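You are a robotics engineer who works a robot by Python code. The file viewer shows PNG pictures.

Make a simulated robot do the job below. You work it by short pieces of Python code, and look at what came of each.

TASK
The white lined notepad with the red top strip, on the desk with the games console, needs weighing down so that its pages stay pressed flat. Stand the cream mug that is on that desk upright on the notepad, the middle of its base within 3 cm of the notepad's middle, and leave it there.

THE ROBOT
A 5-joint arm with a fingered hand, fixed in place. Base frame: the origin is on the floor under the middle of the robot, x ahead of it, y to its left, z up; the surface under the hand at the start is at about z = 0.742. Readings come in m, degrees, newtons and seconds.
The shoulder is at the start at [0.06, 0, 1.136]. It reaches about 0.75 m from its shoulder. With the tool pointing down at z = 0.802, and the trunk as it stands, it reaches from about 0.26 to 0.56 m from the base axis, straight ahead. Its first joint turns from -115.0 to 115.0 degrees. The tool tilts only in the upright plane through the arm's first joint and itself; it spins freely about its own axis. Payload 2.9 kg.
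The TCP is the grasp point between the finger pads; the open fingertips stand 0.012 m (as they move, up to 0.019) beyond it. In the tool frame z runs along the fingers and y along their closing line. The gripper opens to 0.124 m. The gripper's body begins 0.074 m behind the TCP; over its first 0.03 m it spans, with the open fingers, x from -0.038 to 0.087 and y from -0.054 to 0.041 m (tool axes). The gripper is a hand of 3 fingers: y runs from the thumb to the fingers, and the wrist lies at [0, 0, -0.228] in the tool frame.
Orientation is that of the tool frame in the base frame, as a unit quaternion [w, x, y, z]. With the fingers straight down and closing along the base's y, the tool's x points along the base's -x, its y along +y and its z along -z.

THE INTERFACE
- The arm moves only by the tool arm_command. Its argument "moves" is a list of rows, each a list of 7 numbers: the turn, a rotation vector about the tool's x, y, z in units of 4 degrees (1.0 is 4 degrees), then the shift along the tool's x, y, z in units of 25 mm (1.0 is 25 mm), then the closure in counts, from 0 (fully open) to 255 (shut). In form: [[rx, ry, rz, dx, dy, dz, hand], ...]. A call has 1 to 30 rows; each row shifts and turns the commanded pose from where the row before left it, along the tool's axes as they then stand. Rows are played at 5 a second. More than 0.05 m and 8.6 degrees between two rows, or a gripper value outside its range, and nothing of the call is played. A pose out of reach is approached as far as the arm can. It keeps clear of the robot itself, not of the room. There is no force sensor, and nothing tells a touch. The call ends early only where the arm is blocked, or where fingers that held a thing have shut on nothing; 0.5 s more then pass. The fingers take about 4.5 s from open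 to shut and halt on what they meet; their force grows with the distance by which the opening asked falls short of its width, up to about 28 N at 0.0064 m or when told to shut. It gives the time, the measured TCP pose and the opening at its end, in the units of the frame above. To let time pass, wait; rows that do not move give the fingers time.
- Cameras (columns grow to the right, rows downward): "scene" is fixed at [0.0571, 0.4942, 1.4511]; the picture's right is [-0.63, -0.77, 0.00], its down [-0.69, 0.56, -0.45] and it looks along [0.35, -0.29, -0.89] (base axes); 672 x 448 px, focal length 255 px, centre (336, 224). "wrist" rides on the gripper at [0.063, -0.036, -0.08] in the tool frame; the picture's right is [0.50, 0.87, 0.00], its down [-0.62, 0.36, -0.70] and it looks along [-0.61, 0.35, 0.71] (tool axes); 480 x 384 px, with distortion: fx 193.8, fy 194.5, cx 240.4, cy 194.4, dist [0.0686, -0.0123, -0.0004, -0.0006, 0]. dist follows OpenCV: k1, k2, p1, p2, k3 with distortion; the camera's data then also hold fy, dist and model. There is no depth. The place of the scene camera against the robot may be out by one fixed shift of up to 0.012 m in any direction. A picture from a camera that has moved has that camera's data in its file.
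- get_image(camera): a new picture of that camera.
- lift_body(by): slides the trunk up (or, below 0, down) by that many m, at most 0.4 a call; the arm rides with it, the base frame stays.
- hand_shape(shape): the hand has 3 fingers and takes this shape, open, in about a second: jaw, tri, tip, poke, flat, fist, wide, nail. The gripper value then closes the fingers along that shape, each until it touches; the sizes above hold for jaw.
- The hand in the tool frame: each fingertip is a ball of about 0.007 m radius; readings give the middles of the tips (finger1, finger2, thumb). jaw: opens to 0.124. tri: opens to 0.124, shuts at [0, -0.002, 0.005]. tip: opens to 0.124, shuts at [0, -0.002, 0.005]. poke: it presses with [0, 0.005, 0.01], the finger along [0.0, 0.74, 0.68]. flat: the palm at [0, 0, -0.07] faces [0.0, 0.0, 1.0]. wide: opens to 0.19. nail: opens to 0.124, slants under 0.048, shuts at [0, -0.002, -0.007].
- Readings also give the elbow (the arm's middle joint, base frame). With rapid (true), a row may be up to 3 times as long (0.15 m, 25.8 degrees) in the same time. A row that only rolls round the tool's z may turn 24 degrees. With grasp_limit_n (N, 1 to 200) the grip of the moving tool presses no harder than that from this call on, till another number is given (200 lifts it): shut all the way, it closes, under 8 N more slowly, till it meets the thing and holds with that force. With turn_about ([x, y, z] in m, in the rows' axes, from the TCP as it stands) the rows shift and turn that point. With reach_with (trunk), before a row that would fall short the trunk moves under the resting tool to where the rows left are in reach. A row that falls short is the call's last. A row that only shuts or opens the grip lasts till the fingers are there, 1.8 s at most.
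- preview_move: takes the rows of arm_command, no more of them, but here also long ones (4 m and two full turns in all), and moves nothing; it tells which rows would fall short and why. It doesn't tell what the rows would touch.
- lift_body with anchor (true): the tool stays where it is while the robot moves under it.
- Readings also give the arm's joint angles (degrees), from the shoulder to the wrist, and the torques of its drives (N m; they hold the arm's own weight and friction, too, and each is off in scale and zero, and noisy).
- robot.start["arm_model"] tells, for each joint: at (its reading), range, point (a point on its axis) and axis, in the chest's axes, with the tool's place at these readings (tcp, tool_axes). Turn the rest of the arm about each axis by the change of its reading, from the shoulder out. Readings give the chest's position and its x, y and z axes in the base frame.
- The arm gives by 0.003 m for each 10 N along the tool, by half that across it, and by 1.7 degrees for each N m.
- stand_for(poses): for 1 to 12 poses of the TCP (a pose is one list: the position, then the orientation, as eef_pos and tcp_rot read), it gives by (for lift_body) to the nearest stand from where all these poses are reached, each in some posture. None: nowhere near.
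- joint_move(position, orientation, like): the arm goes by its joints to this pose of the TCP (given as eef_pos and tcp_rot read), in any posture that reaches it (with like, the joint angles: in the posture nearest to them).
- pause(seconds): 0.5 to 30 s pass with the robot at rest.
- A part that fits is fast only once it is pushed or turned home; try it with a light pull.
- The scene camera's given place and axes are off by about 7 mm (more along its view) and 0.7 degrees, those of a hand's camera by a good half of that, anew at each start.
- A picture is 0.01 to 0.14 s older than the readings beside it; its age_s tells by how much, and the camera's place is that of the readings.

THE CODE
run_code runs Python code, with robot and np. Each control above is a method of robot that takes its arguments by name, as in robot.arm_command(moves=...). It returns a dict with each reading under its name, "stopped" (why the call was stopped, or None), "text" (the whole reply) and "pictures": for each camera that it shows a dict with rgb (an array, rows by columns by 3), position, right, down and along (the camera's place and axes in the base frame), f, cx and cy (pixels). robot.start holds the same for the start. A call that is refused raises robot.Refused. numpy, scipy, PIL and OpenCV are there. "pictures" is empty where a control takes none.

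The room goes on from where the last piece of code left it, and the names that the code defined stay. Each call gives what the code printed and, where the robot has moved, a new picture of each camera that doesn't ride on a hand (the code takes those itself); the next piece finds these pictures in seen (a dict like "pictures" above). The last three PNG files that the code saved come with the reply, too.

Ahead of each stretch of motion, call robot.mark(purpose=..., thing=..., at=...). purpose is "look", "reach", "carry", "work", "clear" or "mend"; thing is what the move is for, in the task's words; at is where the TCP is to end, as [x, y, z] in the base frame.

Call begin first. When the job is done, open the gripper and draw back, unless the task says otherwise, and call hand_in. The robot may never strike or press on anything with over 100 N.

Request:
begin()

```text
The code runs in /workdir/runs/start0.
time: 0.0
eef_pos: [0.3967, 0.1594, 1.0007]
tcp_rot: [0.0, 0.0, 1.0, -0.001]
opening: 0.124
shape: jaw
fingertips: [[0.0585, 0.0335, 0.0052], [-0.0589, 0.0344, 0.0044], [0.0004, -0.0688, 0.0044]]
joint angles: [-25.4, 32.9, 0.0, 101.7, 0.0, 45.3, -64.7]
joint torques: [-0.51, -8.91, 0.23, -2.44, 0.05, -0.07, 0.0]
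elbow: [0.2267, 0.0814, 1.3631]
trunk travel left (down, up): [-0.677, 0.313]
chest position: [-0.0, 0.0022, 1.135]
chest axes: [[1.0, 0.0004, -0.0005], [-0.0004, 1.0, -0.0018], [0.0005, 0.0018, 1.0]]
at 0 s; pictures: scene
```

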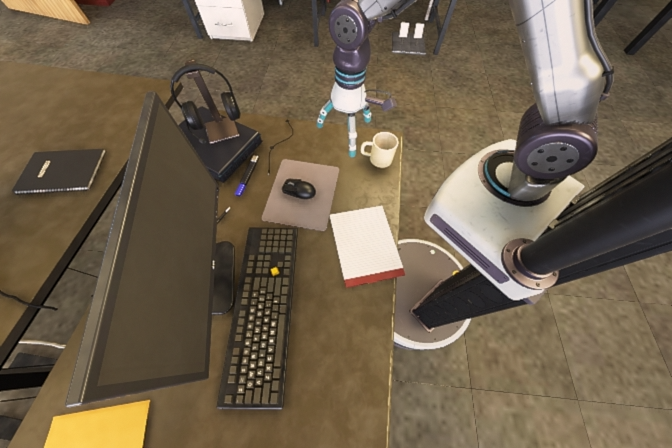

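```python
from PIL import Image
import json
print({k:v for k,v in robot.start.items() if k not in('pictures',)})
s=robot.get_image(camera='scene'); w=robot.get_image(camera='wrist')
S=s['pictures']['scene']; W=w['pictures']['wrist']
for p in (S,W): print({k:v for k,v in p.items() if k!='rgb'})
Image.fromarray(S['rgb']).crop((290,80,450,310)).resize((800,1150),Image.LANCZOS).save('s.png')
Image.fromarray(W['rgb']).resize((1200,960),Image.LANCZOS).save('w.png')
```

```text
{'stopped': None, 'text': 'time: 0.0\neef_pos: [0.3967, 0.1594, 1.0007]\ntcp_rot: [0.0, 0.0, 1.0, -0.001]\nopening: 0.124\nshape: jaw\nfingertips: [[0.0585, 0.0335, 0.0052], [-0.0589, 0.0344, 0.0044], [0.0004, -0.0688, 0.0044]]\njoint angles: [-25.4, 32.9, 0.0, 101.7, 0.0, 45.3, -64.7]\njoint torques: [-0.51, -8.91, 0.23, -2.44, 0.05, -0.07, 0.0]\nelbow: [0.2267, 0.0814, 1.3631]\ntrunk travel left (down, up): [-0.677, 0.313]\nchest position: [-0.0, 0.0022, 1.135]\nchest axes: [[1.0, 0.0004, -0.0005], [-0.0004, 1.0, -0.0018], [0.0005, 0.0018, 1.0]]', 'time': 0.0, 'eef_pos': [0.3967, 0.1594, 1.0007], 'tcp_rot': [0.0, 0.0, 1.0, -0.001], 'opening': 0.124, 'shape': 'jaw', 'fingertips': [[0.0585, 0.0335, 0.0052], [-0.0589, 0.0344, 0.0044], [0.0004, -0.0688, 0.0044]], 'joint angles': [-25.4, 32.9, 0.0, 101.7, 0.0, 45.3, -64.7], 'joint torques': [-0.51, -8.91, 0.23, -2.44, 0.05, -0.07, 0.0], 'elbow': [0.2267, 0.0814, 1.3631], 'trunk travel left (down, up)': [-0.677, 0.313], 'chest position': [-0.0, 0.0022, 1.135], 'chest axes': [[1.0, 0.0004, -0.0005], [-0.0004, 1.0, -0.0018], [0.0005, 0.0018, 1.0]], 'arm_model': {'at': [-25.35, 32.93, 0.0, 101.71, 0.0, 45.34, -64.67], 'range': [[-112.0, 112.0], [-18.0, 155.0], [0.0, 0.0], [2.0, 147.0], [0.0, 0.0], [-115.0, 115.0], [-172.0, 172.0]], 'point': [[0.0594, -0.0018,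 -0.0999], [0.0594, -0.002, 0.0001], [0.1027, 0.0184, 0.0742], [0.2286, 0.0778, 0.229], [0.2961, 0.1098, 0.2017], [0.3951, 0.1569, 0.0938], [0.3951, 0.157, 0.0238]], 'axis': [[0.0005, 0.0018, -1.0], [-0.4282, 0.9037, 0.0014], [0.0, 0.0, 0.0], [-0.4282, 0.9037, 0.0014], [0.0, 0.0, 0.0], [-0.4282, 0.9037, 0.0014], [0.0008, 0.0019, -1.0]], 'slides': [False, False, False, False, False, False, False], 'tcp': [0.3952, 0.1573, -0.1344], 'tool_axes': [[-1.0, -0.0004, -0.0008], [-0.0004, 1.0, 0.0019], [0.0008, 0.0019, -1.0]]}}
{'position': array([0.0571, 0.4942, 1.4511]), 'right': array([-0.6334, -0.7738,  0.    ]), 'down': array([-0.6892,  0.5641, -0.4549]), 'along': array([ 0.352 , -0.2881, -0.8906]), 'f': 255.4, 'cx': 336.0, 'cy': 224.0, 'age_s': 0.046}
{'position': array([0.333 , 0.1245, 1.08  ]), 'right': array([-0.5007,  0.8656, -0.0009]), 'down': array([0.6164, 0.3572, 0.7018]), 'along': array([ 0.6078,  0.3508, -0.7124]), 'f': 193.8, 'cx': 240.4, 'cy': 194.4, 'fy': 194.5, 'dist': array([ 0.0686, -0.0123, -0.0004, -0.0006,  0.    ]), 'model': 'radial', 'age_s': 0.024}
at 0 s; pictures: s.png, w.png
```

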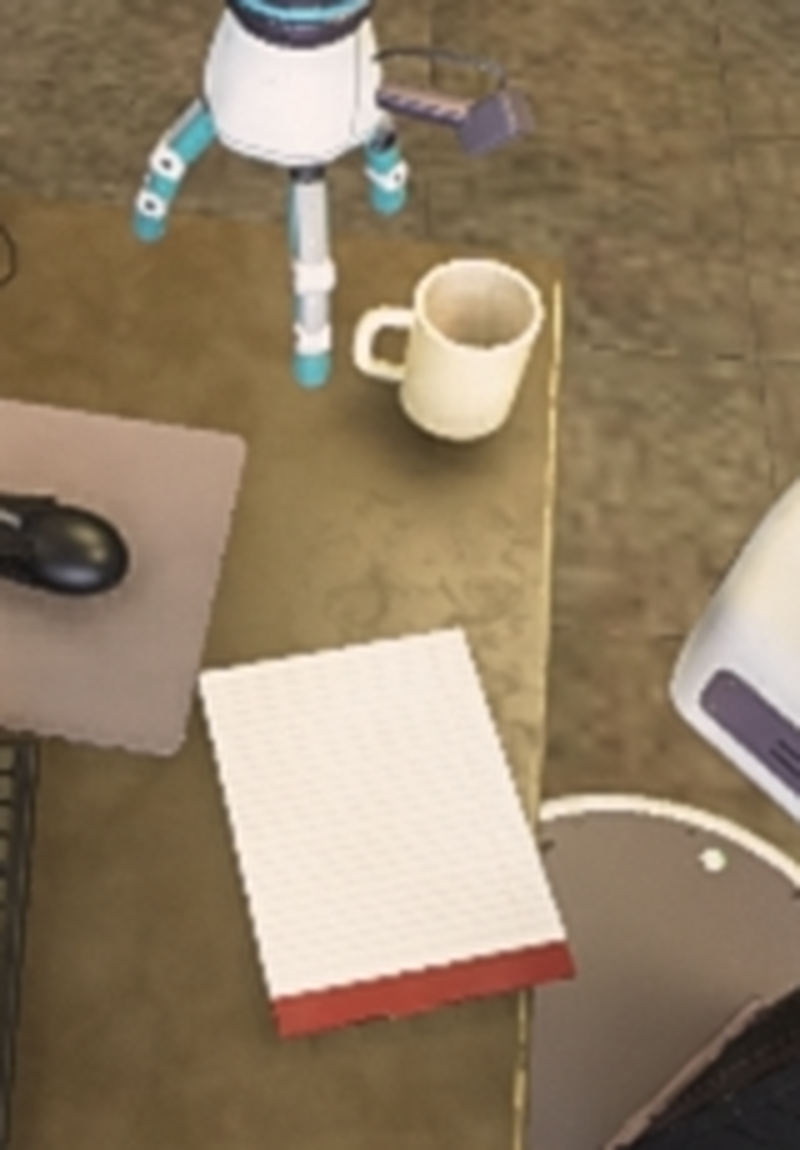

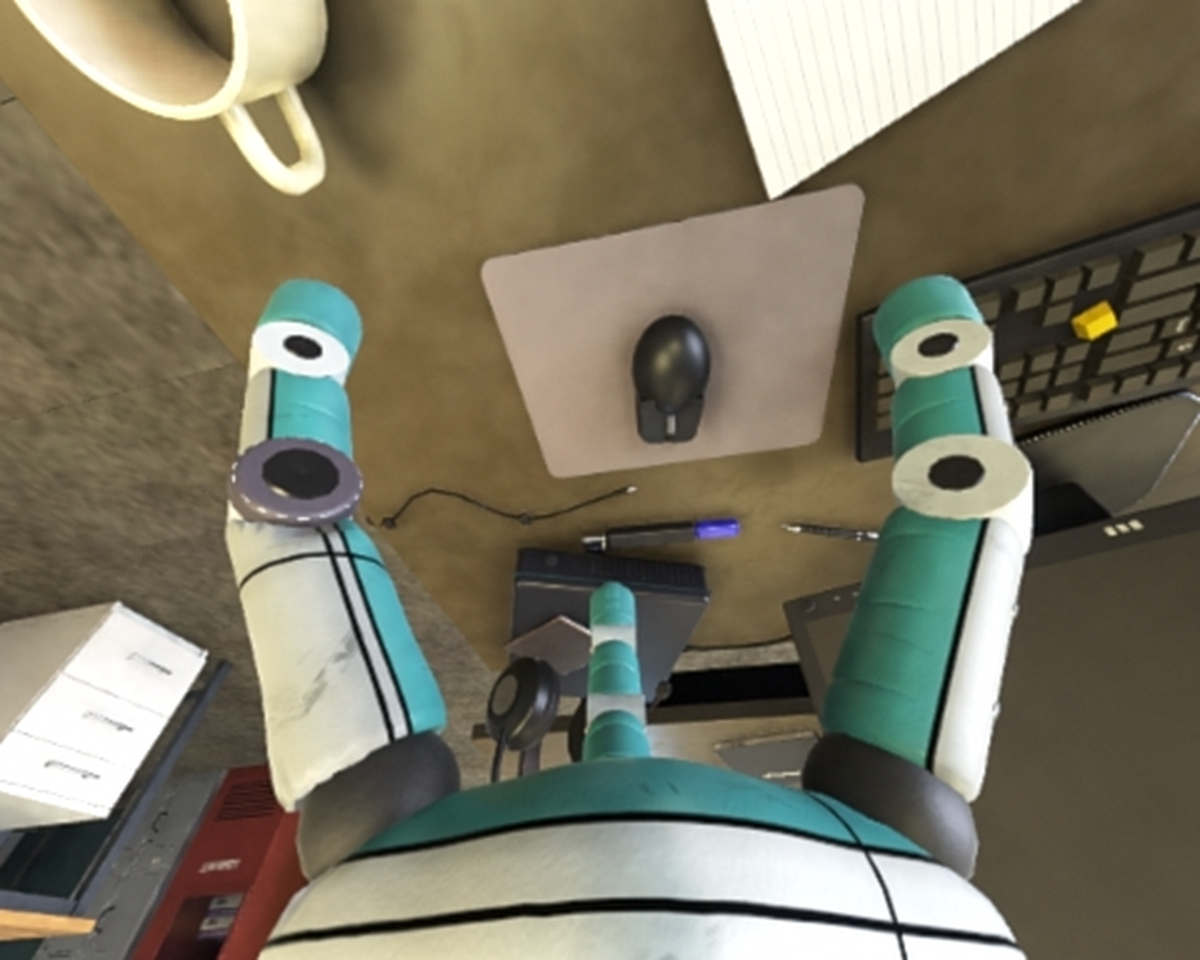

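```python
import cv2
from scipy.spatial.transform import Rotation as R
from scipy.optimize import least_squares
def ray(P,u,v):
    if 'dist' in P and P['dist'] is not None:
        K=np.array([[P['f'],0,P['cx']],[0,P['fy'],P['cy']],[0,0,1.]])
        x,y=cv2.undistortPointsIter(np.array([[[u,v]]],float),K,np.array(P['dist'],float),None,None,(3,100,1e-9))[0,0]
    else: x,y=(u-P['cx'])/P['f'],(v-P['cy'])/P['f']
    d=x*P['right']+y*P['down']+P['along']; return d/np.linalg.norm(d)
def onz(P,u,v,z):
    d=ray(P,u,v); return P['position']+d*(z-P['position'][2])/d[2]
def proj(P,X):
    X=np.atleast_2d(X)-P['position']; C=np.c_[X@P['right'],X@P['down'],X@P['along']]
    K=np.array([[P['f'],0,P['cx']],[0,P.get('fy',P['f']),P['cy']],[0,0,1.]])
    return cv2.projectPoints(C,np.zeros(3),np.zeros(3),K,np.array(P.get('dist',np.zeros(5)),float))[0][:,0]
def tri(obs):
    A=np.zeros((3,3));b=np.zeros(3)
    for P,u,v in obs:
        d=ray(P,u,v);M=np.eye(3)-np.outer(d,d);A+=M;b+=M@P['position']
    X=np.linalg.solve(A,b)
    return X,[np.linalg.norm(np.cross(ray(P,u,v),X-P['position'])) for P,u,v in obs]
np.set_printoptions(precision=4,suppress=True)
sc=lambda x,y:(290+x/5-.5,80+y/5-.5)
wc=lambda x,y:(x/2.5-.5,y/2.5-.5)
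C=[onz(S,*sc(*p),0.752) for p in [(200,675),(463,628),(576,975),(281,1036)]]
print(np.array(C),np.mean(C,0),[np.linalg.norm(C[i]-C[i-1]) for i in range(4)])
print('pad corner',tri([(S,*sc(200,675)),(W,*wc(772,199))]))
print('mousepad corner',tri([(S,*sc(245,438)),(W,*wc(484,262))]),tri([(S,*sc(180,755)),(W,*wc(862,186))]))
print('yellow',tri([(S,274.5,271),(W,*wc(1095,320))]))
for z in (.82,.83,.84,.85,.86):
    q=[onz(S,*sc(*p),z) for p in [(413,303),(543,305),(478,259),(478,350)]]
    print(z,np.mean(q,0),np.linalg.norm(q[0]-q[1]),np.linalg.norm(q[2]-q[3]))
print('base',[onz(S,*sc(*p),.742) for p in [(460,441),(402,400),(510,405)]])
print('edge',[onz(S,*sc(*p),.742) for p in [(560,265),(540,800),(520,1140),(100,205)]])
Image.fromarray(S['rgb']).crop((350,120,410,180)).resize((960,960),Image.BICUBIC).save('s.png')
Image.fromarray(W['rgb']).crop((0,0,160,100)).resize((1280,800),Image.BICUBIC).save('w.png')
```

```text
[[0.3722 0.2626 0.752 ]
 [0.2926 0.1112 0.752 ]
 [0.0894 0.2199 0.752 ]
 [0.1678 0.3693 0.752 ]] [0.2305 0.2408 0.752 ] [np.float64(0.23052997650325605), np.float64(0.1711029541210393), np.float64(0.23044780319569258), np.float64(0.16874299825726144)]
pad corner (array([0.3646, 0.259 , 0.7504]), [np.float64(0.00852082261634373), np.float64(0.008520822616343706)])
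mousepad corner (array([0.4843, 0.1221, 0.7569]), [np.float64(0.010900310954423374), np.float64(0.010900310954423502)]) (array([0.3332, 0.302 , 0.7442]), [np.float64(0.0067247507503817175), np.float64(0.006724750750381583)])
yellow (array([0.3153, 0.4924, 0.7617]), [np.float64(0.009012730752042453), np.float64(0.00901273075204243)])
0.82 [ 0.4454 -0.0351  0.82  ] 0.08650184194920793 0.08211091048097652
0.83 [ 0.4393 -0.0267  0.83  ] 0.08513119004064822 0.08080983441567809
0.84 [ 0.4331 -0.0183  0.84  ] 0.08376053813208836 0.07950875835037985
0.85 [ 0.427  -0.0099  0.85  ] 0.08238988622352858 0.07820768228508149
0.86 [ 0.4208 -0.0015  0.86  ] 0.08101923431496873 0.07690660621978325
base [array([0.408 , 0.0005, 0.742 ]), array([0.4611, 0.0067, 0.742 ]), array([ 0.4089, -0.0498,  0.742 ])]
edge [array([ 0.4825, -0.1769,  0.742 ]), array([0.1788, 0.1543, 0.742 ]), array([0.0462, 0.3046, 0.742 ]), array([0.7569, 0.056 , 0.742 ])]
at 0 s; pictures: s.png, w.png
```

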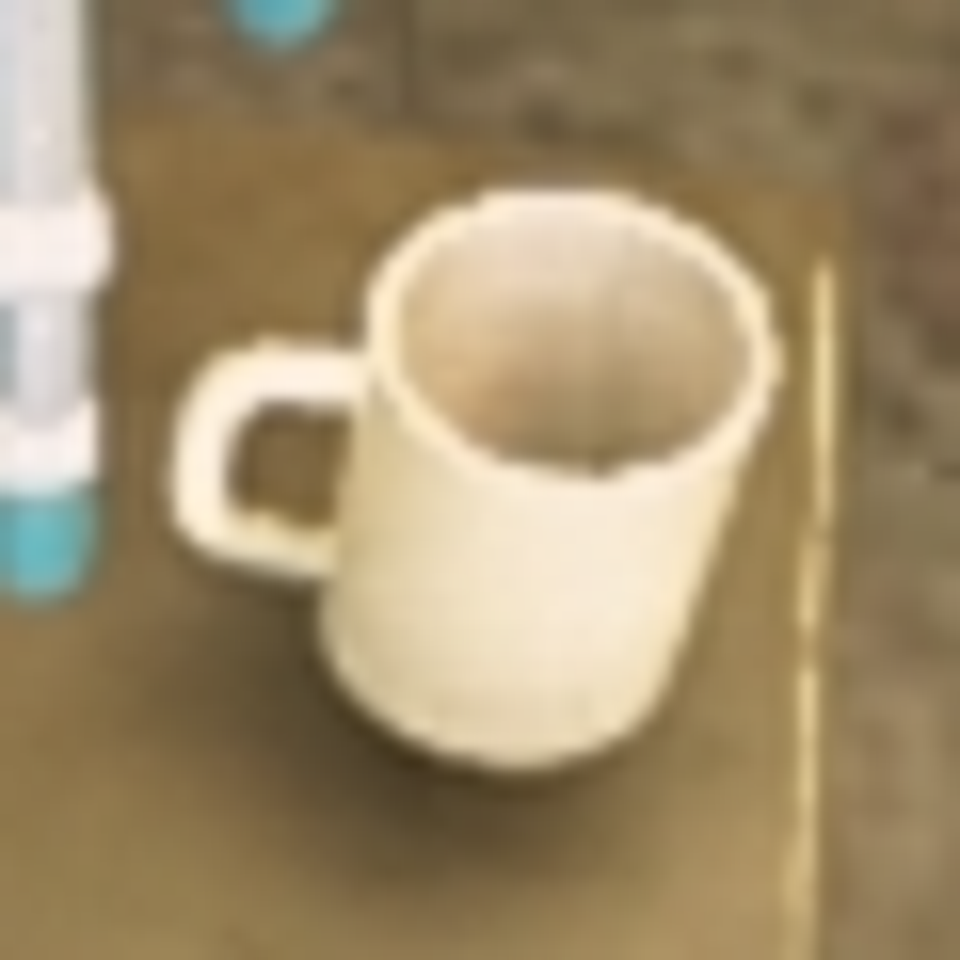

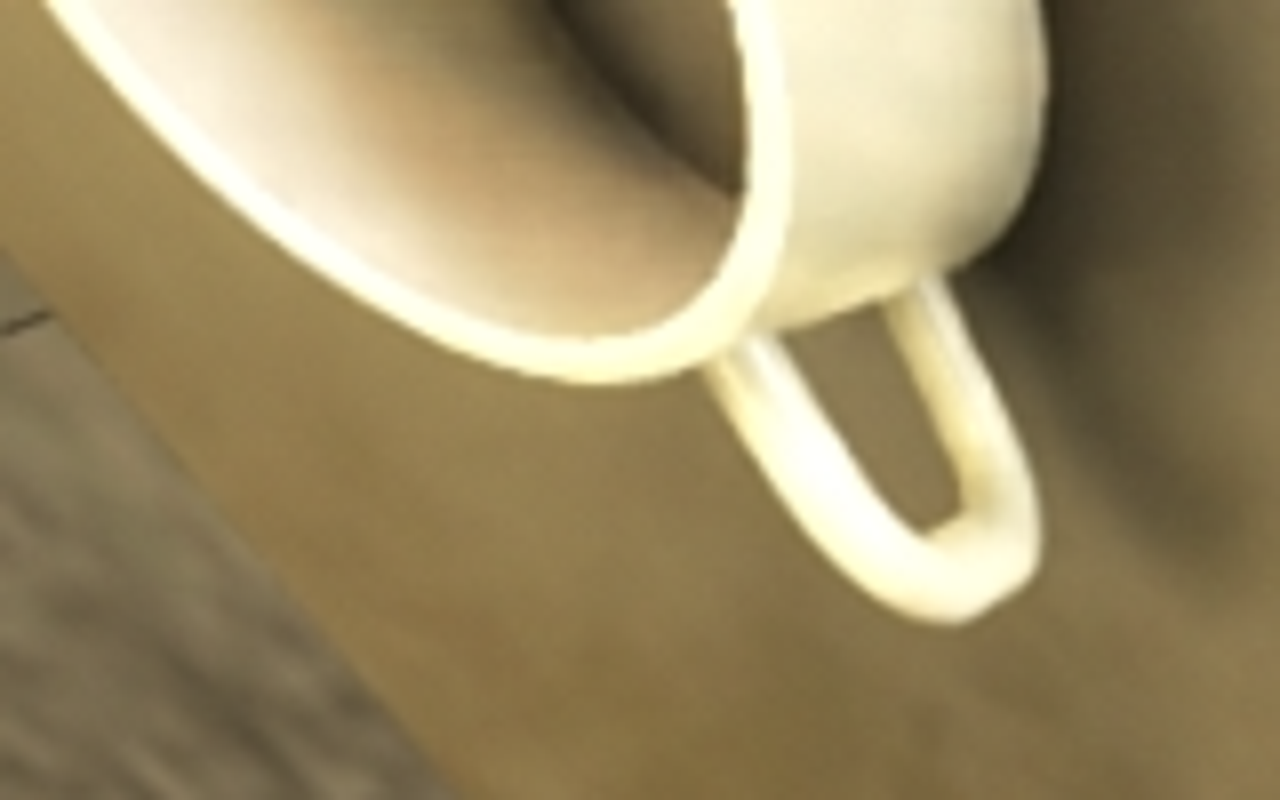

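```python
def rot(r):
    q=r['tcp_rot'];return R.from_quat([q[1],q[2],q[3],q[0]])
def tips(r): return np.array(r['eef_pos'])+rot(r).apply(np.array(r['fingertips']))
T0=tips(robot.start);print(T0);print(proj(S,T0));print([sc(*p) for p in [(311,371),(150,225),(387,198)]]);print(proj(W,T0)*2.5)
from PIL import ImageDraw
def view(P,box,k,pts=(),name='s.png'):
    im=Image.fromarray(P['rgb']).crop(box).resize((int((box[2]-box[0])*k),int((box[3]-box[1])*k)),Image.BICUBIC)
    d=ImageDraw.Draw(im)
    for u,v in pts:
        x,y=(u+.5-box[0])*k,(v+.5-box[1])*k; d.ellipse([x-2,y-2,x+2,y+2],fill='red')
    im.save(name)
view(S,(300,80,410,180),10,proj(S,T0))
view(S,(220,110,360,290),6,name='s2.png')
view(W,(80,0,480,300),3,proj(W,T0),name='w.png')
```

```text
[[0.3382 0.1929 0.9954]
 [0.4556 0.1938 0.9962]
 [0.3963 0.0906 0.9964]]
[[359.7907 156.4684]
 [327.9356 128.1382]
 [374.8574 122.4834]]
[(351.7, 153.7), (319.5, 124.5), (366.9, 119.1)]
[[925.5694 303.5041]
 [596.8902 613.9685]
 [244.0815 299.508 ]]
at 0 s; pictures: s.png, s2.png, w.png
```

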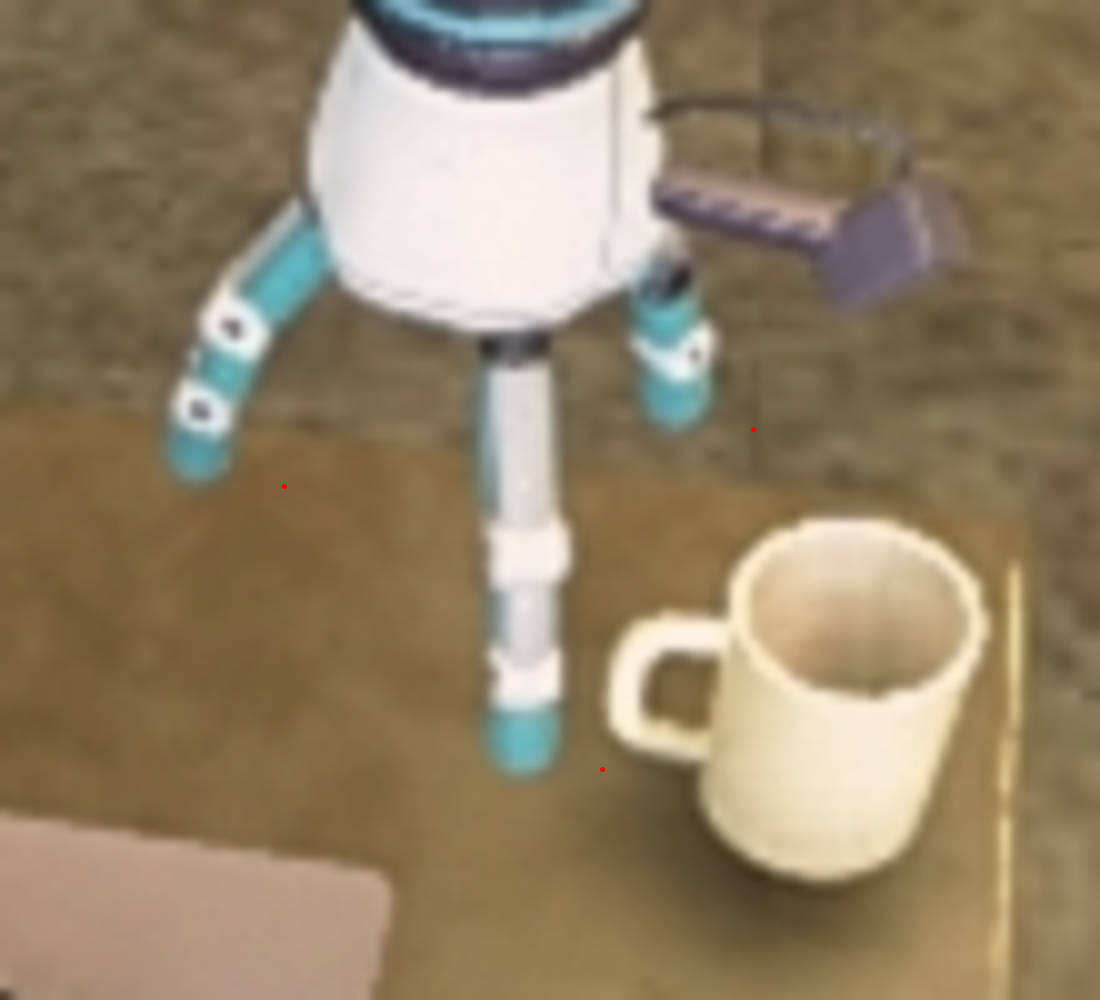

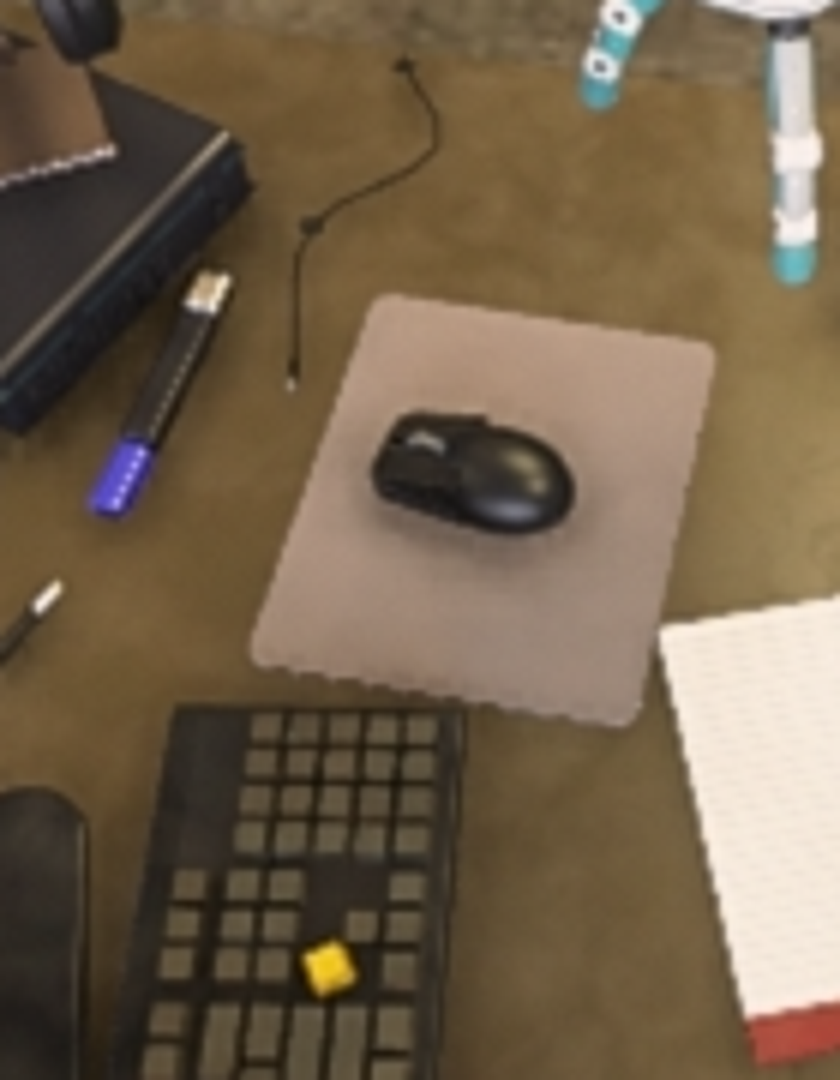

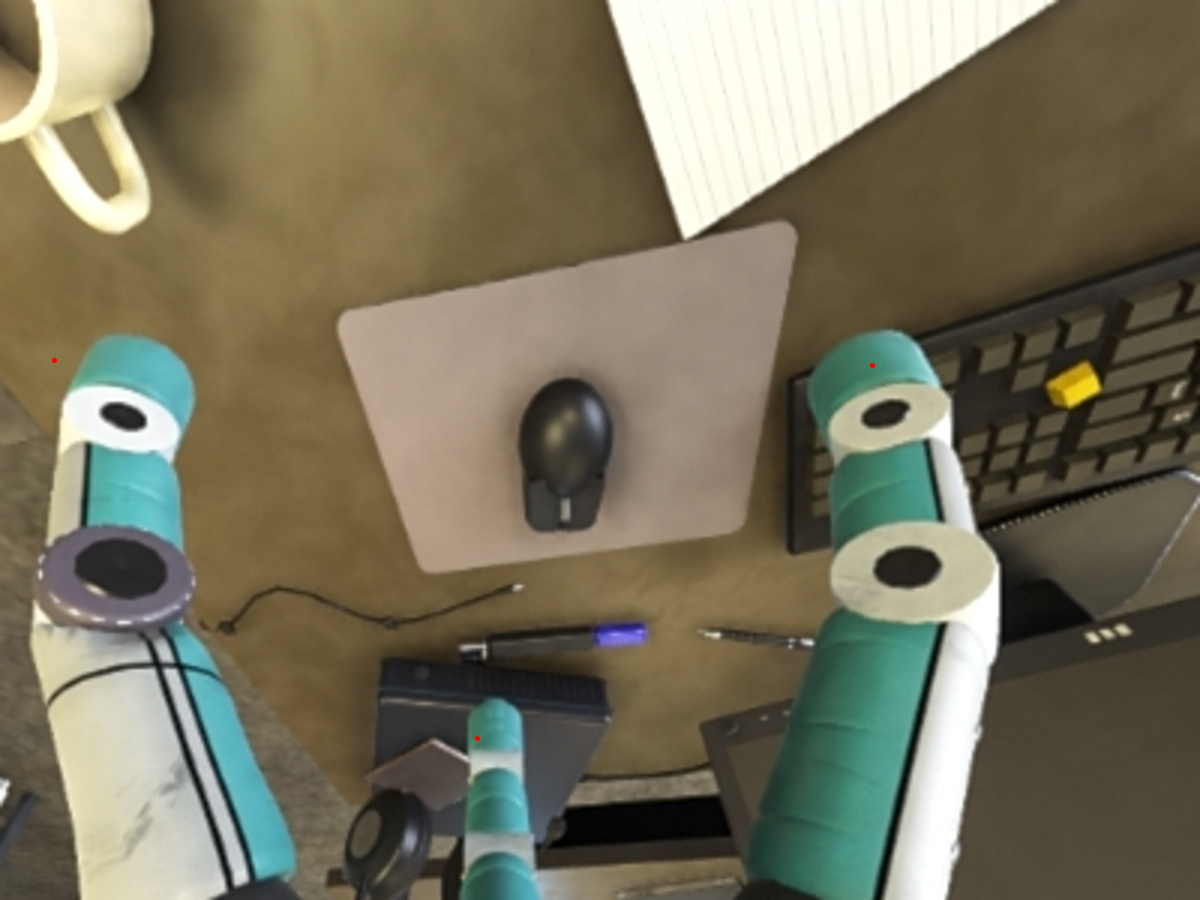

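```python
def cc(box,k): return lambda x,y:(box[0]+x/k-.5,box[1]+y/k-.5)
a=cc((220,110),6);b=cc((80,0),3);c=cc((300,80),10)
cor=[((660,627),(686,239),None),((404,66),(227,628),.003),((312,226),(390,622),.003),((291,384),(517,587),.002),((329,967),(1074,384),None),
((712,347),(341,316),.003),((634,724),(793,225),.003),((254,660),(741,529),.003),((379,298),(424,570),.003),((121,480),(621,634),.01)]
tS=np.array([c(523,740),c(198,452),c(675,398)]);tW=np.array([b(868,385),b(495,724),b(135,390)])
def adj(P,p):
    Q=dict(P);M=np.c_[P['right'],P['down'],P['along']]
    Q['position']=P['position']+M@p[:3];M=M@R.from_rotvec(p[3:6]).as_matrix()
    Q['right'],Q['down'],Q['along']=M.T;return Q
m=cc((350,120),16);n=cc((0,0),8)
rimS=np.array([m(*p) for p in [(366,325),(390,255),(460,203),(560,186),(660,208),(740,268),(778,350),(750,425),(680,478),(590,497),(490,477),(410,418)]])
baseS=np.array([m(*p) for p in [(345,685),(420,745),(510,770),(600,748),(655,695)]])
rimW=np.array([n(*p) for p in [(48,5),(150,130),(270,240),(400,325),(520,375),(620,385),(700,363),(760,305),(790,220),(793,120),(778,10)]])
baseW=np.array([n(*p) for p in [(1042,15),(1048,90),(1035,180),(1000,238)]])
def circ(P,pts,cx,cy,z,r):
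    th=np.linspace(0,2*np.pi,721);q=proj(P,np.c_[cx+r*np.cos(th),cy+r*np.sin(th),np.full_like(th,z)])
    o=[]
    for p in pts:
        i=np.argmin(np.linalg.norm(q[:-1]-p,axis=1));t=q[i+1]-q[i];t/=np.linalg.norm(t);e=p-q[i];o.append(t[0]*e[1]-t[1]*e[0])
    return np.array(o)
def res(x,wt=3):
    s=adj(S,x[:6]);w=adj(W,x[6:12]);zt=x[12];cx,cy,h,r,rb=x[13:18];X=x[18:].reshape(-1,3)
    o=[x[:3]/.008,x[3:6]/np.radians(.5),x[6:9]/.004,x[9:12]/np.radians(.3),[(zt-.742)/.003]]
    for (p,q,z),Y in zip(cor,X):
        o+=[(proj(s,Y)[0]-a(*p))/.5,(proj(w,Y)[0]-b(*q))/.6]
        if z is not None:o.append([(Y[2]-zt-z)/.002])
    o+=[((proj(s,T0)-tS)/.6).ravel(),((proj(w,T0)-tW)/wt).ravel()]
    o+=[circ(s,rimS,cx,cy,zt+h,r+.001)/.5,circ(w,rimW,cx,cy,zt+h,r)/.6,circ(s,baseS,cx,cy,zt+.003,rb)/.7,circ(w,baseW,cx,cy,zt+.003,rb)/1.]
    return np.concatenate(o)
x0=np.r_[np.zeros(12),.742,.43,-.02,.1,.041,.04,np.ravel([onz(S,*a(*p),.745) for p,_,_ in cor])]
for wt in (100,3):
    f=least_squares(res,x0,args=(wt,),x_scale=.01);x=f.x
    print(wt,f.cost,x[:3],np.degrees(x[3:6]),x[6:9],np.degrees(x[9:12]),x[12:18]);print(x[18:21])
    sd=np.sqrt(np.diag(np.linalg.inv(f.jac.T@f.jac)));print('sd',sd[12:21])
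    s1=adj(S,x[:6]);w1=adj(W,x[6:12]);print(proj(w1,T0)-tW,proj(s1,T0)-tS)
    C=np.array([onz(s1,*sc(*p),x[20]) for p in [(200,675),(463,628),(576,975),(281,1036)]]);print(C,C.mean(0))
    print('handle',tri([(s1,*m(225,385)),(w1,*n(935,590))]))
    print('edge',[onz(s1,*sc(*p),x[12]) for p in [(560,265),(540,800),(520,1140)]])
```

```text
100 13.699496644833609 [0.0137 0.0009 0.0082] [-0.3535  0.5358  0.0692] [-0.0059  0.0004 -0.0098] [ 0.0389 -0.1241  0.0702] [ 0.7418  0.4163 -0.0318  0.0894  0.0407  0.0379]
[0.3554 0.2485 0.7498]
sd [0.0027 0.0025 0.0031 0.0025 0.0006 0.0014 0.0023 0.0023 0.0037]
[[ 0.7974  0.1986]
 [ 1.689   1.4543]
 [ 2.0202 -1.6873]] [[-0.1069 -0.0396]
 [ 0.3868 -0.0318]
 [ 0.3766 -0.2445]]
[[0.3543 0.2497 0.7498]
 [0.2752 0.0998 0.7498]
 [0.0746 0.2079 0.7498]
 [0.1531 0.356  0.7498]] [0.2143 0.2284 0.7498]
handle (array([0.4584, 0.0227, 0.8204]), [np.float64(0.0007076126027680367), np.float64(0.0007076126027682431)])
edge [array([ 0.4597, -0.1835,  0.7418]), array([0.1625, 0.1435, 0.7418]), array([0.0322, 0.2926, 0.7418])]
3 14.106355743729761 [0.0139 0.0004 0.0079] [-0.4056  0.5068  0.0864] [-0.0053  0.0002 -0.0099] [ 0.0114 -0.142   0.0815] [ 0.742   0.4158 -0.0311  0.0895  0.0406  0.0378]
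[0.3551 0.249  0.7501]
sd [0.0024 0.0017 0.0022 0.0024 0.0005 0.0013 0.0015 0.0017 0.0033]
[[-0.579   0.3678]
 [ 0.9821  1.498 ]
 [ 0.6604 -1.5009]] [[-0.1012 -0.067 ]
 [ 0.398  -0.0611]
 [ 0.3817 -0.3023]]
[[0.354  0.2502 0.7501]
 [0.2749 0.1004 0.7501]
 [0.0744 0.2083 0.7501]
 [0.1529 0.3564 0.7501]] [0.2141 0.2288 0.7501]
handle (array([0.4579, 0.0234, 0.8208]), [np.float64(0.0006929123647985766), np.float64(0.0006929123647986392)])
edge [array([ 0.4592, -0.1826,  0.742 ]), array([0.1623, 0.144 , 0.742 ]), array([0.032, 0.293, 0.742])]
at 0 s; pictures: none, as the robot has not moved
```

```python
xcal=x.copy()
Rdown=R.from_quat([0,1,0,0])
def Ryaw(d): return R.from_euler('z',d,degrees=True)*Rdown
def wq(r): q=r.as_quat();return [q[3],q[0],q[1],q[2]]
def mkrows(p0,r0,ps,rs,hs):
    rows=[];p=np.array(p0,float);r=r0
    for P_,R_,h in zip(ps,rs,hs):
        rows.append([*(np.degrees((r.inv()*R_).as_rotvec())/4),*(r.inv().apply(np.array(P_)-p)/.025),float(h)]);p=np.array(P_);r=R_
    return [[float(v) for v in q] for q in rows]
def bez(ctrl,N):
    t=np.linspace(0,1,400)[:,None];c=[np.array(q,float)[None] for q in ctrl]
    while len(c)>1:c=[(1-t)*c[i]+t*c[i+1] for i in range(len(c)-1)]
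    c=c[0];L=np.r_[0,np.cumsum(np.linalg.norm(np.diff(c,axis=0),axis=1))]
    u=np.arange(1,N+1)/N;u=u*u*(3-2*u)
    return np.c_[[np.interp(u*L[-1],L,c[:,i]) for i in range(3)]].T,u
def slerp(r0,r1,u): v=(r0.inv()*r1).as_rotvec();return [r0*R.from_rotvec(v*t) for t in u]
cur=robot.start
RG=Ryaw(-38)
p0=np.array(cur['eef_pos']);pre=np.array([.416,-.031,.885])
ps,u=bez([p0,[.41,.04,.98],[.416,-.031,.96],pre],12)
rows1=mkrows(p0,rot(cur),ps,slerp(rot(cur),RG,u),[0]*12)
print(robot.preview_move(moves=rows1)['text'])
allp=[pre,[.416,-.031,.805],[.416,-.031,.87],[.315,.1,.875],[.214,.229,.87],[.214,.229,.813],[.214,.229,.96]]
print(robot.preview_move(moves=mkrows(p0,rot(cur),allp,[RG]*7,[0]*7))['text'])
# finger joints in tool frame (finger1's side discs)
nrm=rot(cur).apply([np.sin(np.radians(30)),-np.cos(np.radians(30)),0])
for px in [(886,413),(907,567),(850,930)]:
    d=ray(w1,*b(*px));t=((p0+nrm*.008-w1['position'])@nrm)/(d@nrm);X=rot(cur).inv().apply(w1['position']+t*d-p0-nrm*.008);print(np.hypot(*X[:2]),X[2])
```

```text
every row is in reach
fingertips at the last pose, as now bent (base frame): [[0.39, 0.033, 0.88], [0.483, -0.04, 0.88], [0.373, -0.085, 0.88]]
every row is in reach
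fingertips at the last pose, as now bent (base frame): [[0.187, 0.292, 0.955], [0.28, 0.22, 0.955], [0.171, 0.175, 0.955]]
0.06341140783893492 -0.01210139738655311
0.05442836756105354 -0.0378159299619782
0.03496044800337405 -0.07090876160797403
at 0 s; pictures: scene
```

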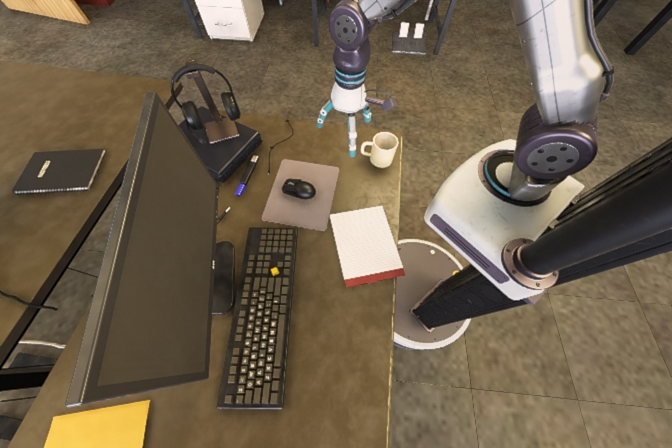

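```python
robot.mark(purpose='reach',thing='cream mug',at=[.416,-.031,.81])
cur=robot.arm_command(moves=rows1);print(cur['text'])
W2=robot.get_image(camera='wrist')['pictures']['wrist'];S2=robot.get_image(camera='scene')['pictures']['scene'];r2=cur
w2=adj(W2,xcal[6:12]);s2=adj(S2,xcal[:6])
th=np.linspace(0,2*np.pi,40);ring=lambda cx,cy,z,r:np.c_[cx+r*np.cos(th),cy+r*np.sin(th),np.full_like(th,z)]
pts=np.r_[ring(.4158,-.0311,.8315,.0406),tips(cur)]
view(W2,(0,0,480,384),2.5,proj(w2,pts),'w.png');view(S2,(335,85,445,185),9,proj(s2,pts),'s.png')
```

```text
time: 3.5
eef_pos: [0.4153, -0.0312, 0.8841]
tcp_rot: [0.001, 0.325, 0.946, -0.001]
opening: 0.124
shape: jaw
fingertips: [[0.0585, 0.0335, 0.0052], [-0.0589, 0.0344, 0.0044], [0.0004, -0.0688, 0.0044]]
joint angles: [5.1, 47.5, 0.0, 110.2, 0.0, 22.2, -57.3]
joint torques: [-0.3, -10.04, 0.34, -1.64, 0.06, -0.04, -0.01]
elbow: [0.2961, -0.0221, 1.3096]
joints allow a turn about the tool's z of: [230.0, -110.0]
trunk travel left (down, up): [-0.677, 0.313]
chest position: [0.0009, 0.0017, 1.1366]
chest axes: [[1.0, 0.0, -0.0008], [0.0, 1.0, -0.001], [0.0008, 0.001, 1.0]]
at 4 s; pictures: scene, w.png, s.png
```

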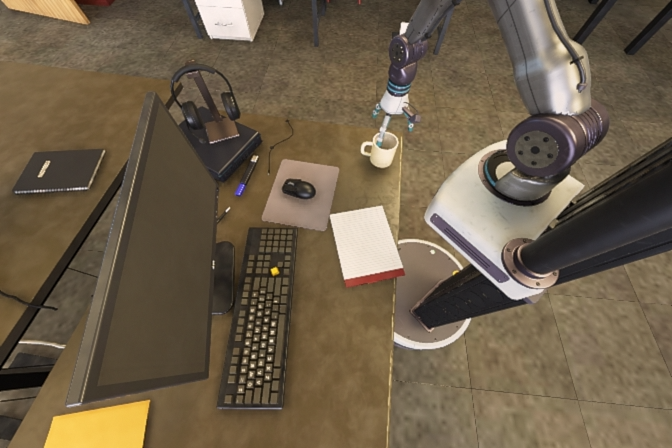

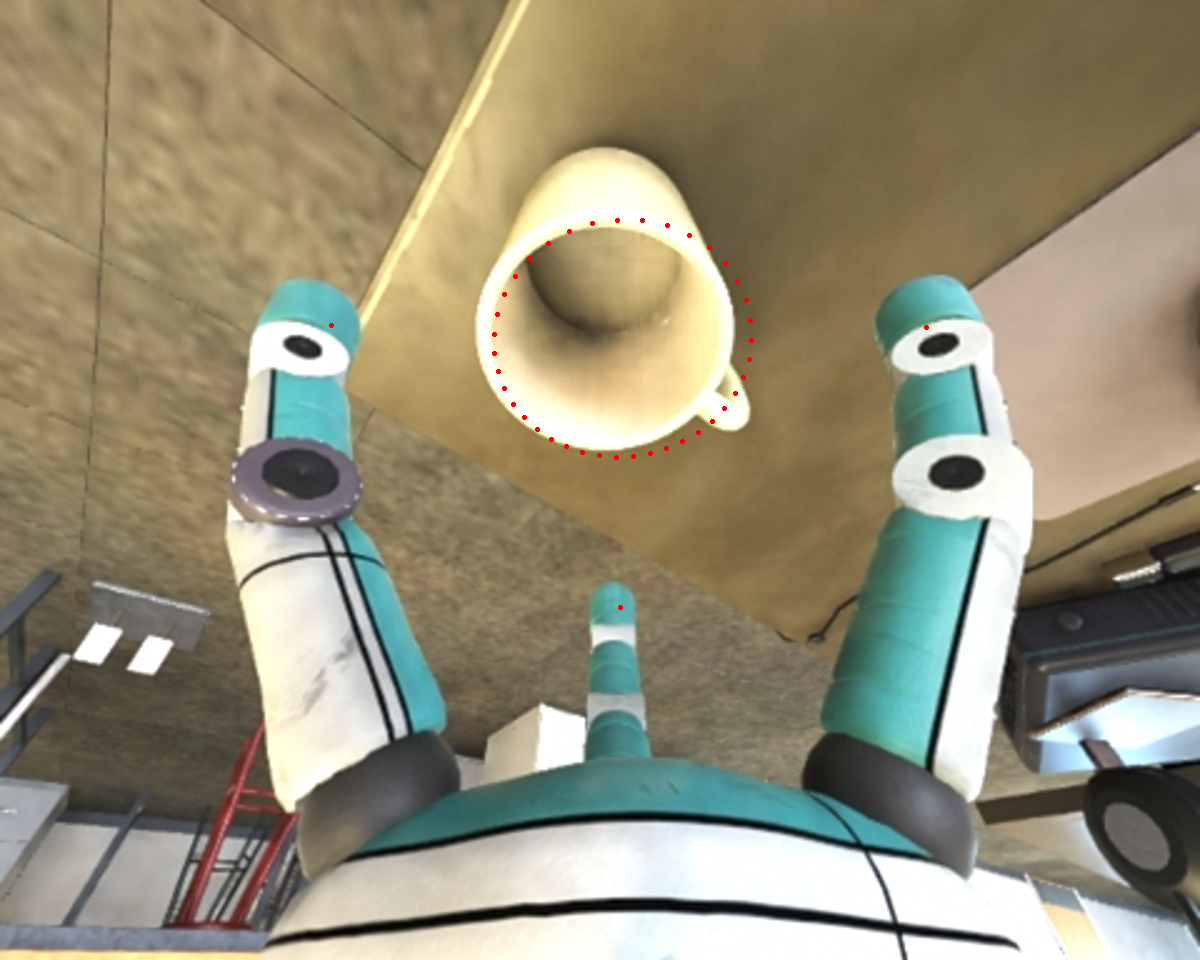

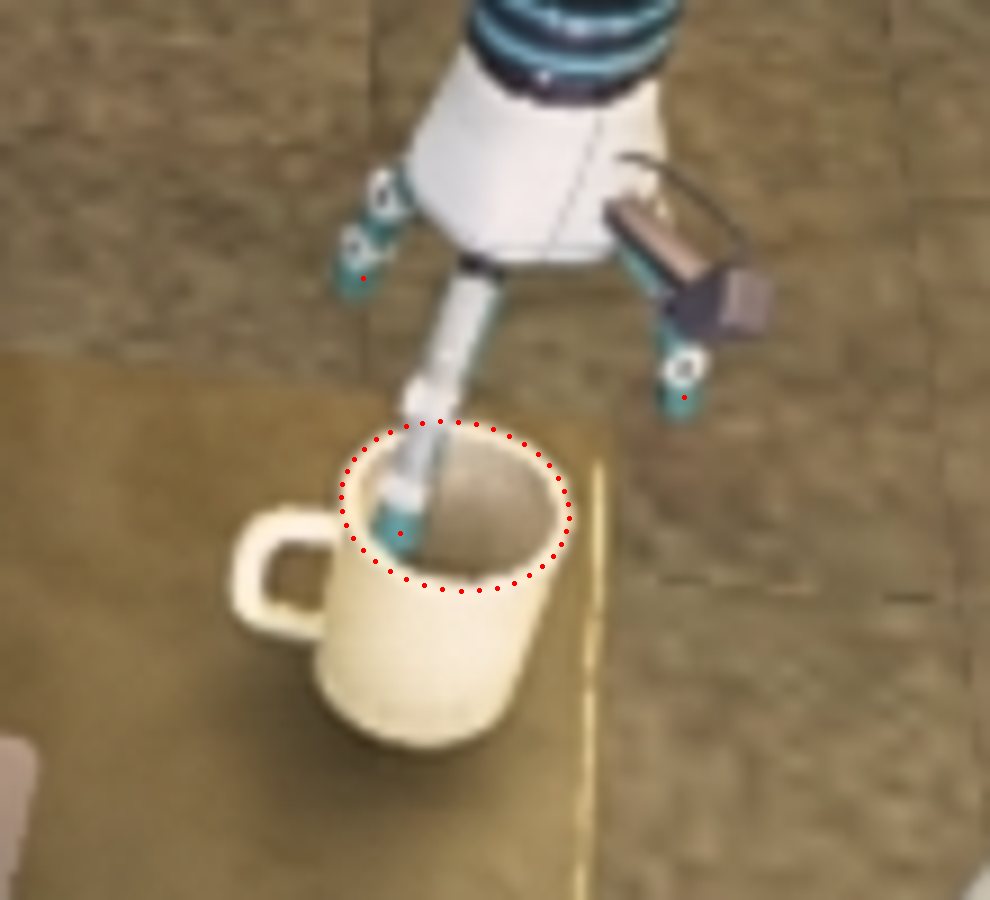

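```python
for r_,P in ((robot.start,W),(r2,W2)):
    print(rot(r_).inv().apply(P['position']-np.array(r_['eef_pos'])),rot(r_).inv().apply(P['along']),rot(r_).inv().apply(P['right']))
rimW2=np.array([wc(*p) for p in [(476,330),(483,375),(510,414),(550,440),(600,450),(650,441),(690,417),(724,375),(734,330),(725,285),(703,249),(660,218),(607,208),(555,219),(510,250),(485,288)]])
baseW2=np.array([wc(*p) for p in [(550,170),(575,153),(605,147),(640,155),(665,174)]])
d9=cc((335,85),9);tS2=np.array([d9(398,533),d9(355,278),d9(682,399)]);T2=tips(r2)
def res2(y):
    x=y[:-12];e=y[-12:]
    s=adj(S,x[:6]);w=adj(adj(W,x[6:12]),np.r_[e[:3],0,0,0]);wb=adj(adj(W2,x[6:12]),np.r_[e[3:6],0,0,0])
    zt=x[12];cx,cy,h,r,rb=x[13:18];X=x[18:].reshape(-1,3)
    o=[x[:3]/.008,x[3:6]/np.radians(.5),x[6:9]/.004,x[9:12]/np.radians(.4),[(zt-.742)/.003],e/.001]
    for (p,q,z),Y in zip(cor,X):
        o+=[(proj(s,Y)[0]-a(*p))/.5,(proj(w,Y)[0]-b(*q))/.6]
        if z is not None:o.append([(Y[2]-zt-z)/.002])
    o+=[((proj(s,T0+e[6:9])-tS)/.6).ravel(),((proj(w,T0+e[6:9])-tW)/3).ravel(),((proj(s,T2+e[9:])-tS2)/.6).ravel(),((proj(wb,T2+e[9:])-tW)/3).ravel()]
    o+=[circ(s,rimS,cx,cy,zt+h,r+.001)/.5,circ(w,rimW,cx,cy,zt+h,r)/.6,circ(s,baseS,cx,cy,zt+.003,rb)/.7,circ(w,baseW,cx,cy,zt+.003,rb),circ(wb,rimW2,cx,cy,zt+h,r)/.7,circ(wb,baseW2,cx,cy,zt+.003,rb)]
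    return np.concatenate(o)
f=least_squares(res2,np.r_[xcal,np.zeros(12)],x_scale=.01);x=f.x
print(f.cost,x[:3],np.degrees(x[3:6]),x[6:9],np.degrees(x[9:12]),x[12:18],x[18:21],x[-12:])
xc2=x.copy();s1=adj(S,x[:6])
C=np.array([onz(s1,*sc(*p),x[20]) for p in [(200,675),(463,628),(576,975),(281,1036)]]);print(C,C.mean(0))
```

```text
[ 0.0637 -0.0351 -0.0792] [-0.6078  0.3522  0.7117] [ 0.5007  0.8656 -0.0008]
[ 0.0638 -0.0378 -0.0804] [-0.6056  0.3533  0.713 ] [ 0.5036  0.8639 -0.0004]
23.352804843981904 [0.0111 0.0011 0.0045] [-0.4935  0.7012  0.2281] [-0.0033  0.0012 -0.0095] [ 0.2262 -0.3273  0.2175] [ 0.7393  0.4157 -0.0341  0.0882  0.0413  0.0389] [0.3545 0.2496 0.7482] [-0.0012 -0.0004 -0.0009  0.001   0.0005  0.0003 -0.0002  0.0004 -0.0002
 -0.0002  0.0003  0.0001]
[[0.3533 0.2508 0.7482]
 [0.2733 0.1003 0.7482]
 [0.072  0.2095 0.7482]
 [0.1515 0.3583 0.7482]] [0.2125 0.2297 0.7482]
at 4 s; pictures: none, as the robot has not moved
```

```python
g=np.array([.4157,-.034,.805])
robot.mark(purpose='reach',thing='cream mug',at=g.tolist())
p0=np.array([.4157,-.0311,.8845])
ps,u=bez([p0,[g[0],g[1],.86],[g[0],g[1],.84],g],8)
rows=mkrows(p0,RG,ps,[RG]*8,np.round(u*36))+[[0,0,0,0,0,0,255],[0,0,0,0,0,0,255]]
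cur=robot.arm_command(moves=rows,grasp_limit_n=20);print(cur['text']);r3=cur
W3=robot.get_image(camera='wrist')['pictures']['wrist'];S3=robot.get_image(camera='scene')['pictures']['scene']
view(W3,(0,0,480,384),2.5,name='w.png');view(S3,(335,85,445,185),9,name='s.png')
```

```text
time: 7.5
eef_pos: [0.4136, -0.0338, 0.806]
tcp_rot: [0.001, 0.325, 0.946, -0.001]
opening: 0.0724
shape: jaw
fingertips: [[0.0379, 0.0214, 0.0049], [-0.0365, 0.0205, 0.0054], [-0.0003, -0.0429, 0.0044]]
joint angles: [5.6, 61.3, 0.0, 106.1, 0.0, 12.5, -57.8]
joint torques: [-0.48, -10.37, 0.4, -0.9, 0.02, 0.04, -0.01]
elbow: [0.3345, -0.0239, 1.2467]
joints allow a turn about the tool's z of: [230.0, -110.0]
trunk travel left (down, up): [-0.677, 0.313]
chest position: [0.0013, 0.0015, 1.1365]
chest axes: [[1.0, 0.0, -0.0012], [0.0, 1.0, -0.0008], [0.0012, 0.0008, 1.0]]
at 8 s; pictures: scene, w.png, s.png
```

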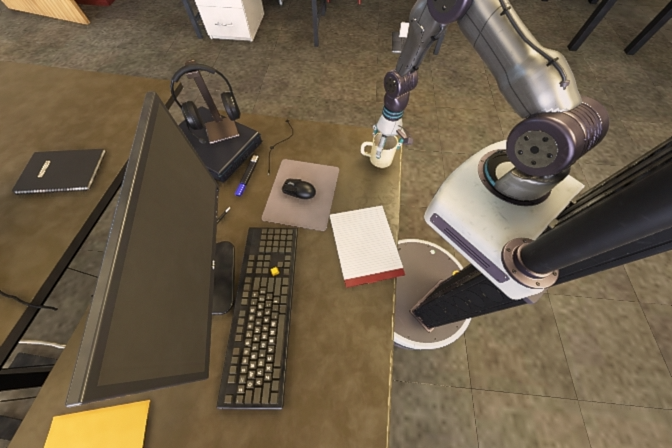

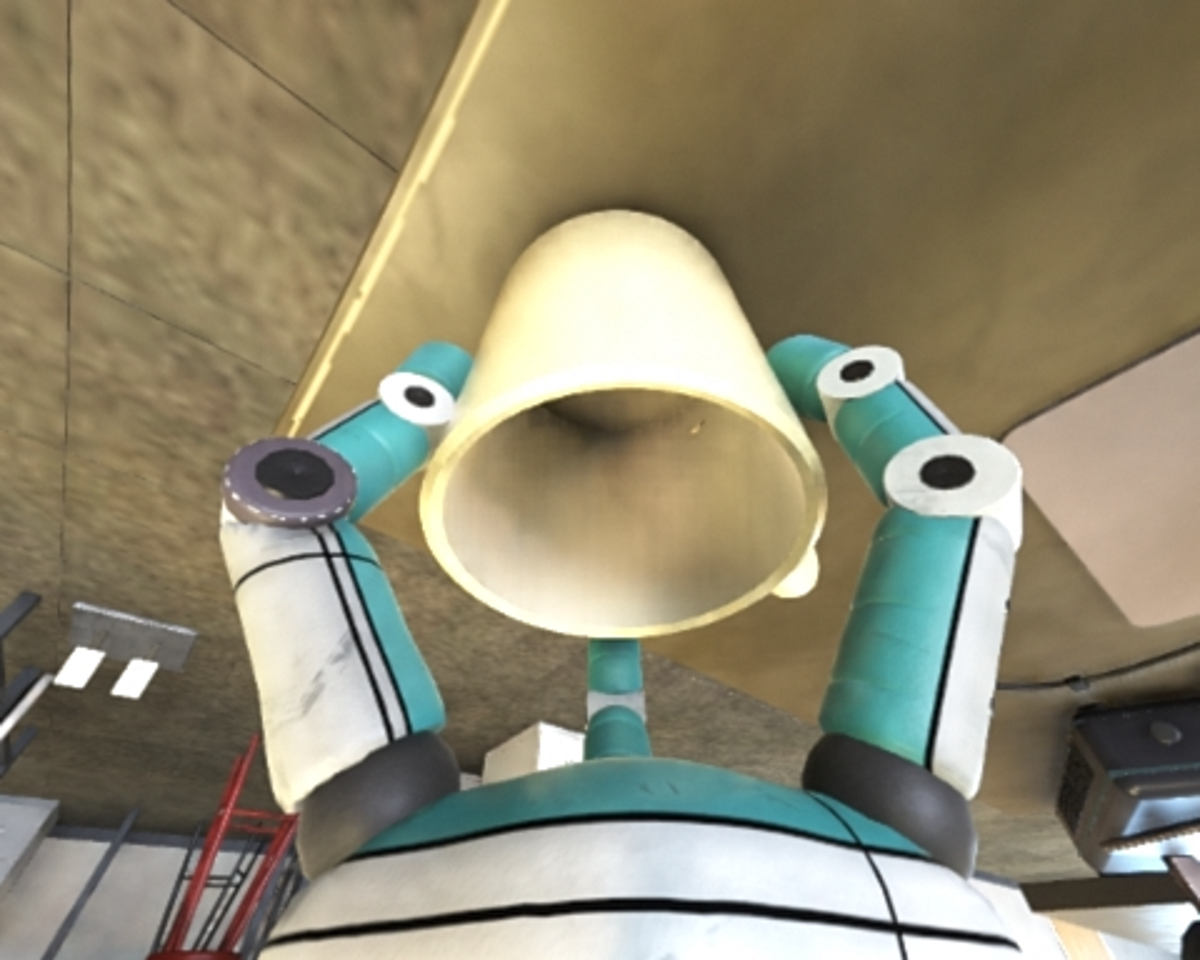

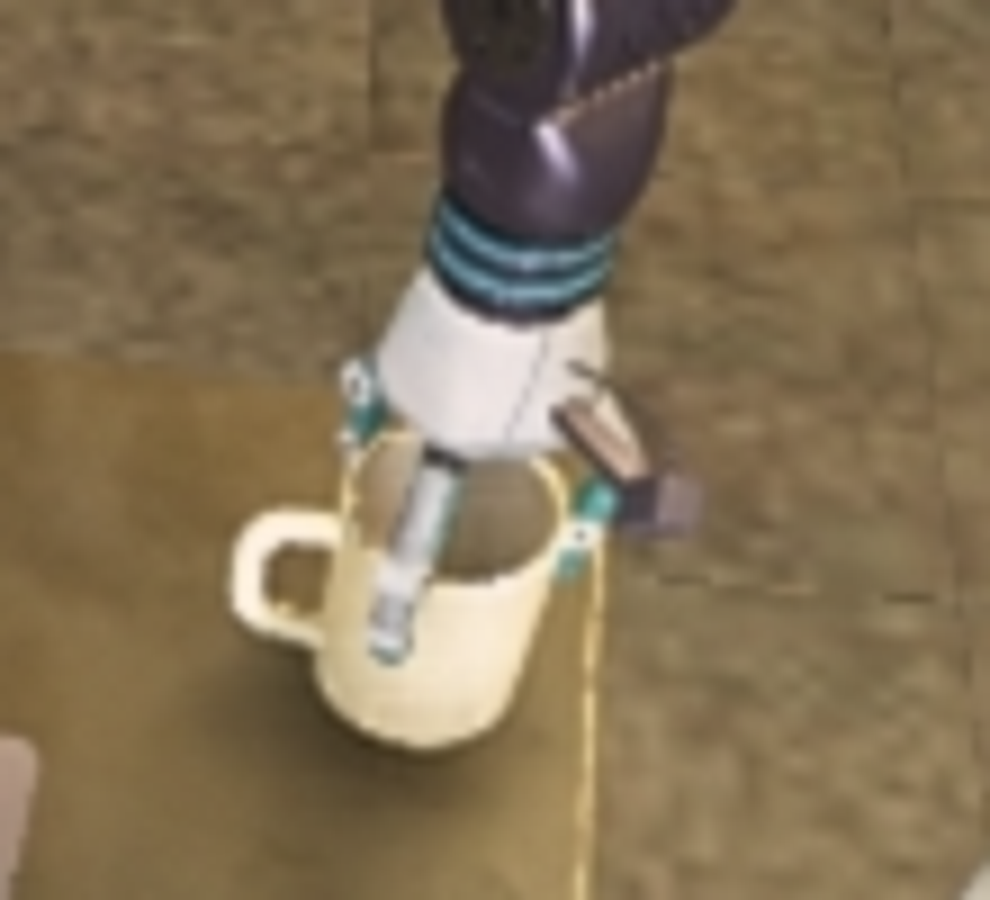

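```python
robot.mark(purpose='carry',thing='cream mug',at=[.213,.229,.813])
up=g+[0,0,.04]
ps,u=bez([g,up],5)
cur=robot.arm_command(moves=mkrows(g,RG,ps,[RG]*5,[255]*5));print(cur['text']);r4=cur
W4=robot.get_image(camera='wrist')['pictures']['wrist']
view(W4,(0,0,480,384),2.5,name='w.png')
```

```text
time: 9.0
eef_pos: [0.4152, -0.0335, 0.8461]
tcp_rot: [0.0, 0.325, 0.946, -0.001]
opening: 0.0724
shape: jaw
fingertips: [[0.0379, 0.0214, 0.0049], [-0.0365, 0.0205, 0.0054], [-0.0003, -0.0429, 0.0044]]
joint angles: [5.5, 54.2, 0.0, 108.7, 0.0, 17.0, -57.7]
joint torques: [-0.82, -11.8, 0.27, -1.35, 0.02, -0.12, 0.04]
elbow: [0.3167, -0.0236, 1.2798]
joints allow a turn about the tool's z of: [230.0, -110.0]
trunk travel left (down, up): [-0.677, 0.313]
chest position: [0.0014, 0.0016, 1.1365]
chest axes: [[1.0, 0.0, -0.0012], [0.0, 1.0, -0.0009], [0.0012, 0.0009, 1.0]]
at 9 s; pictures: scene, w.png
```

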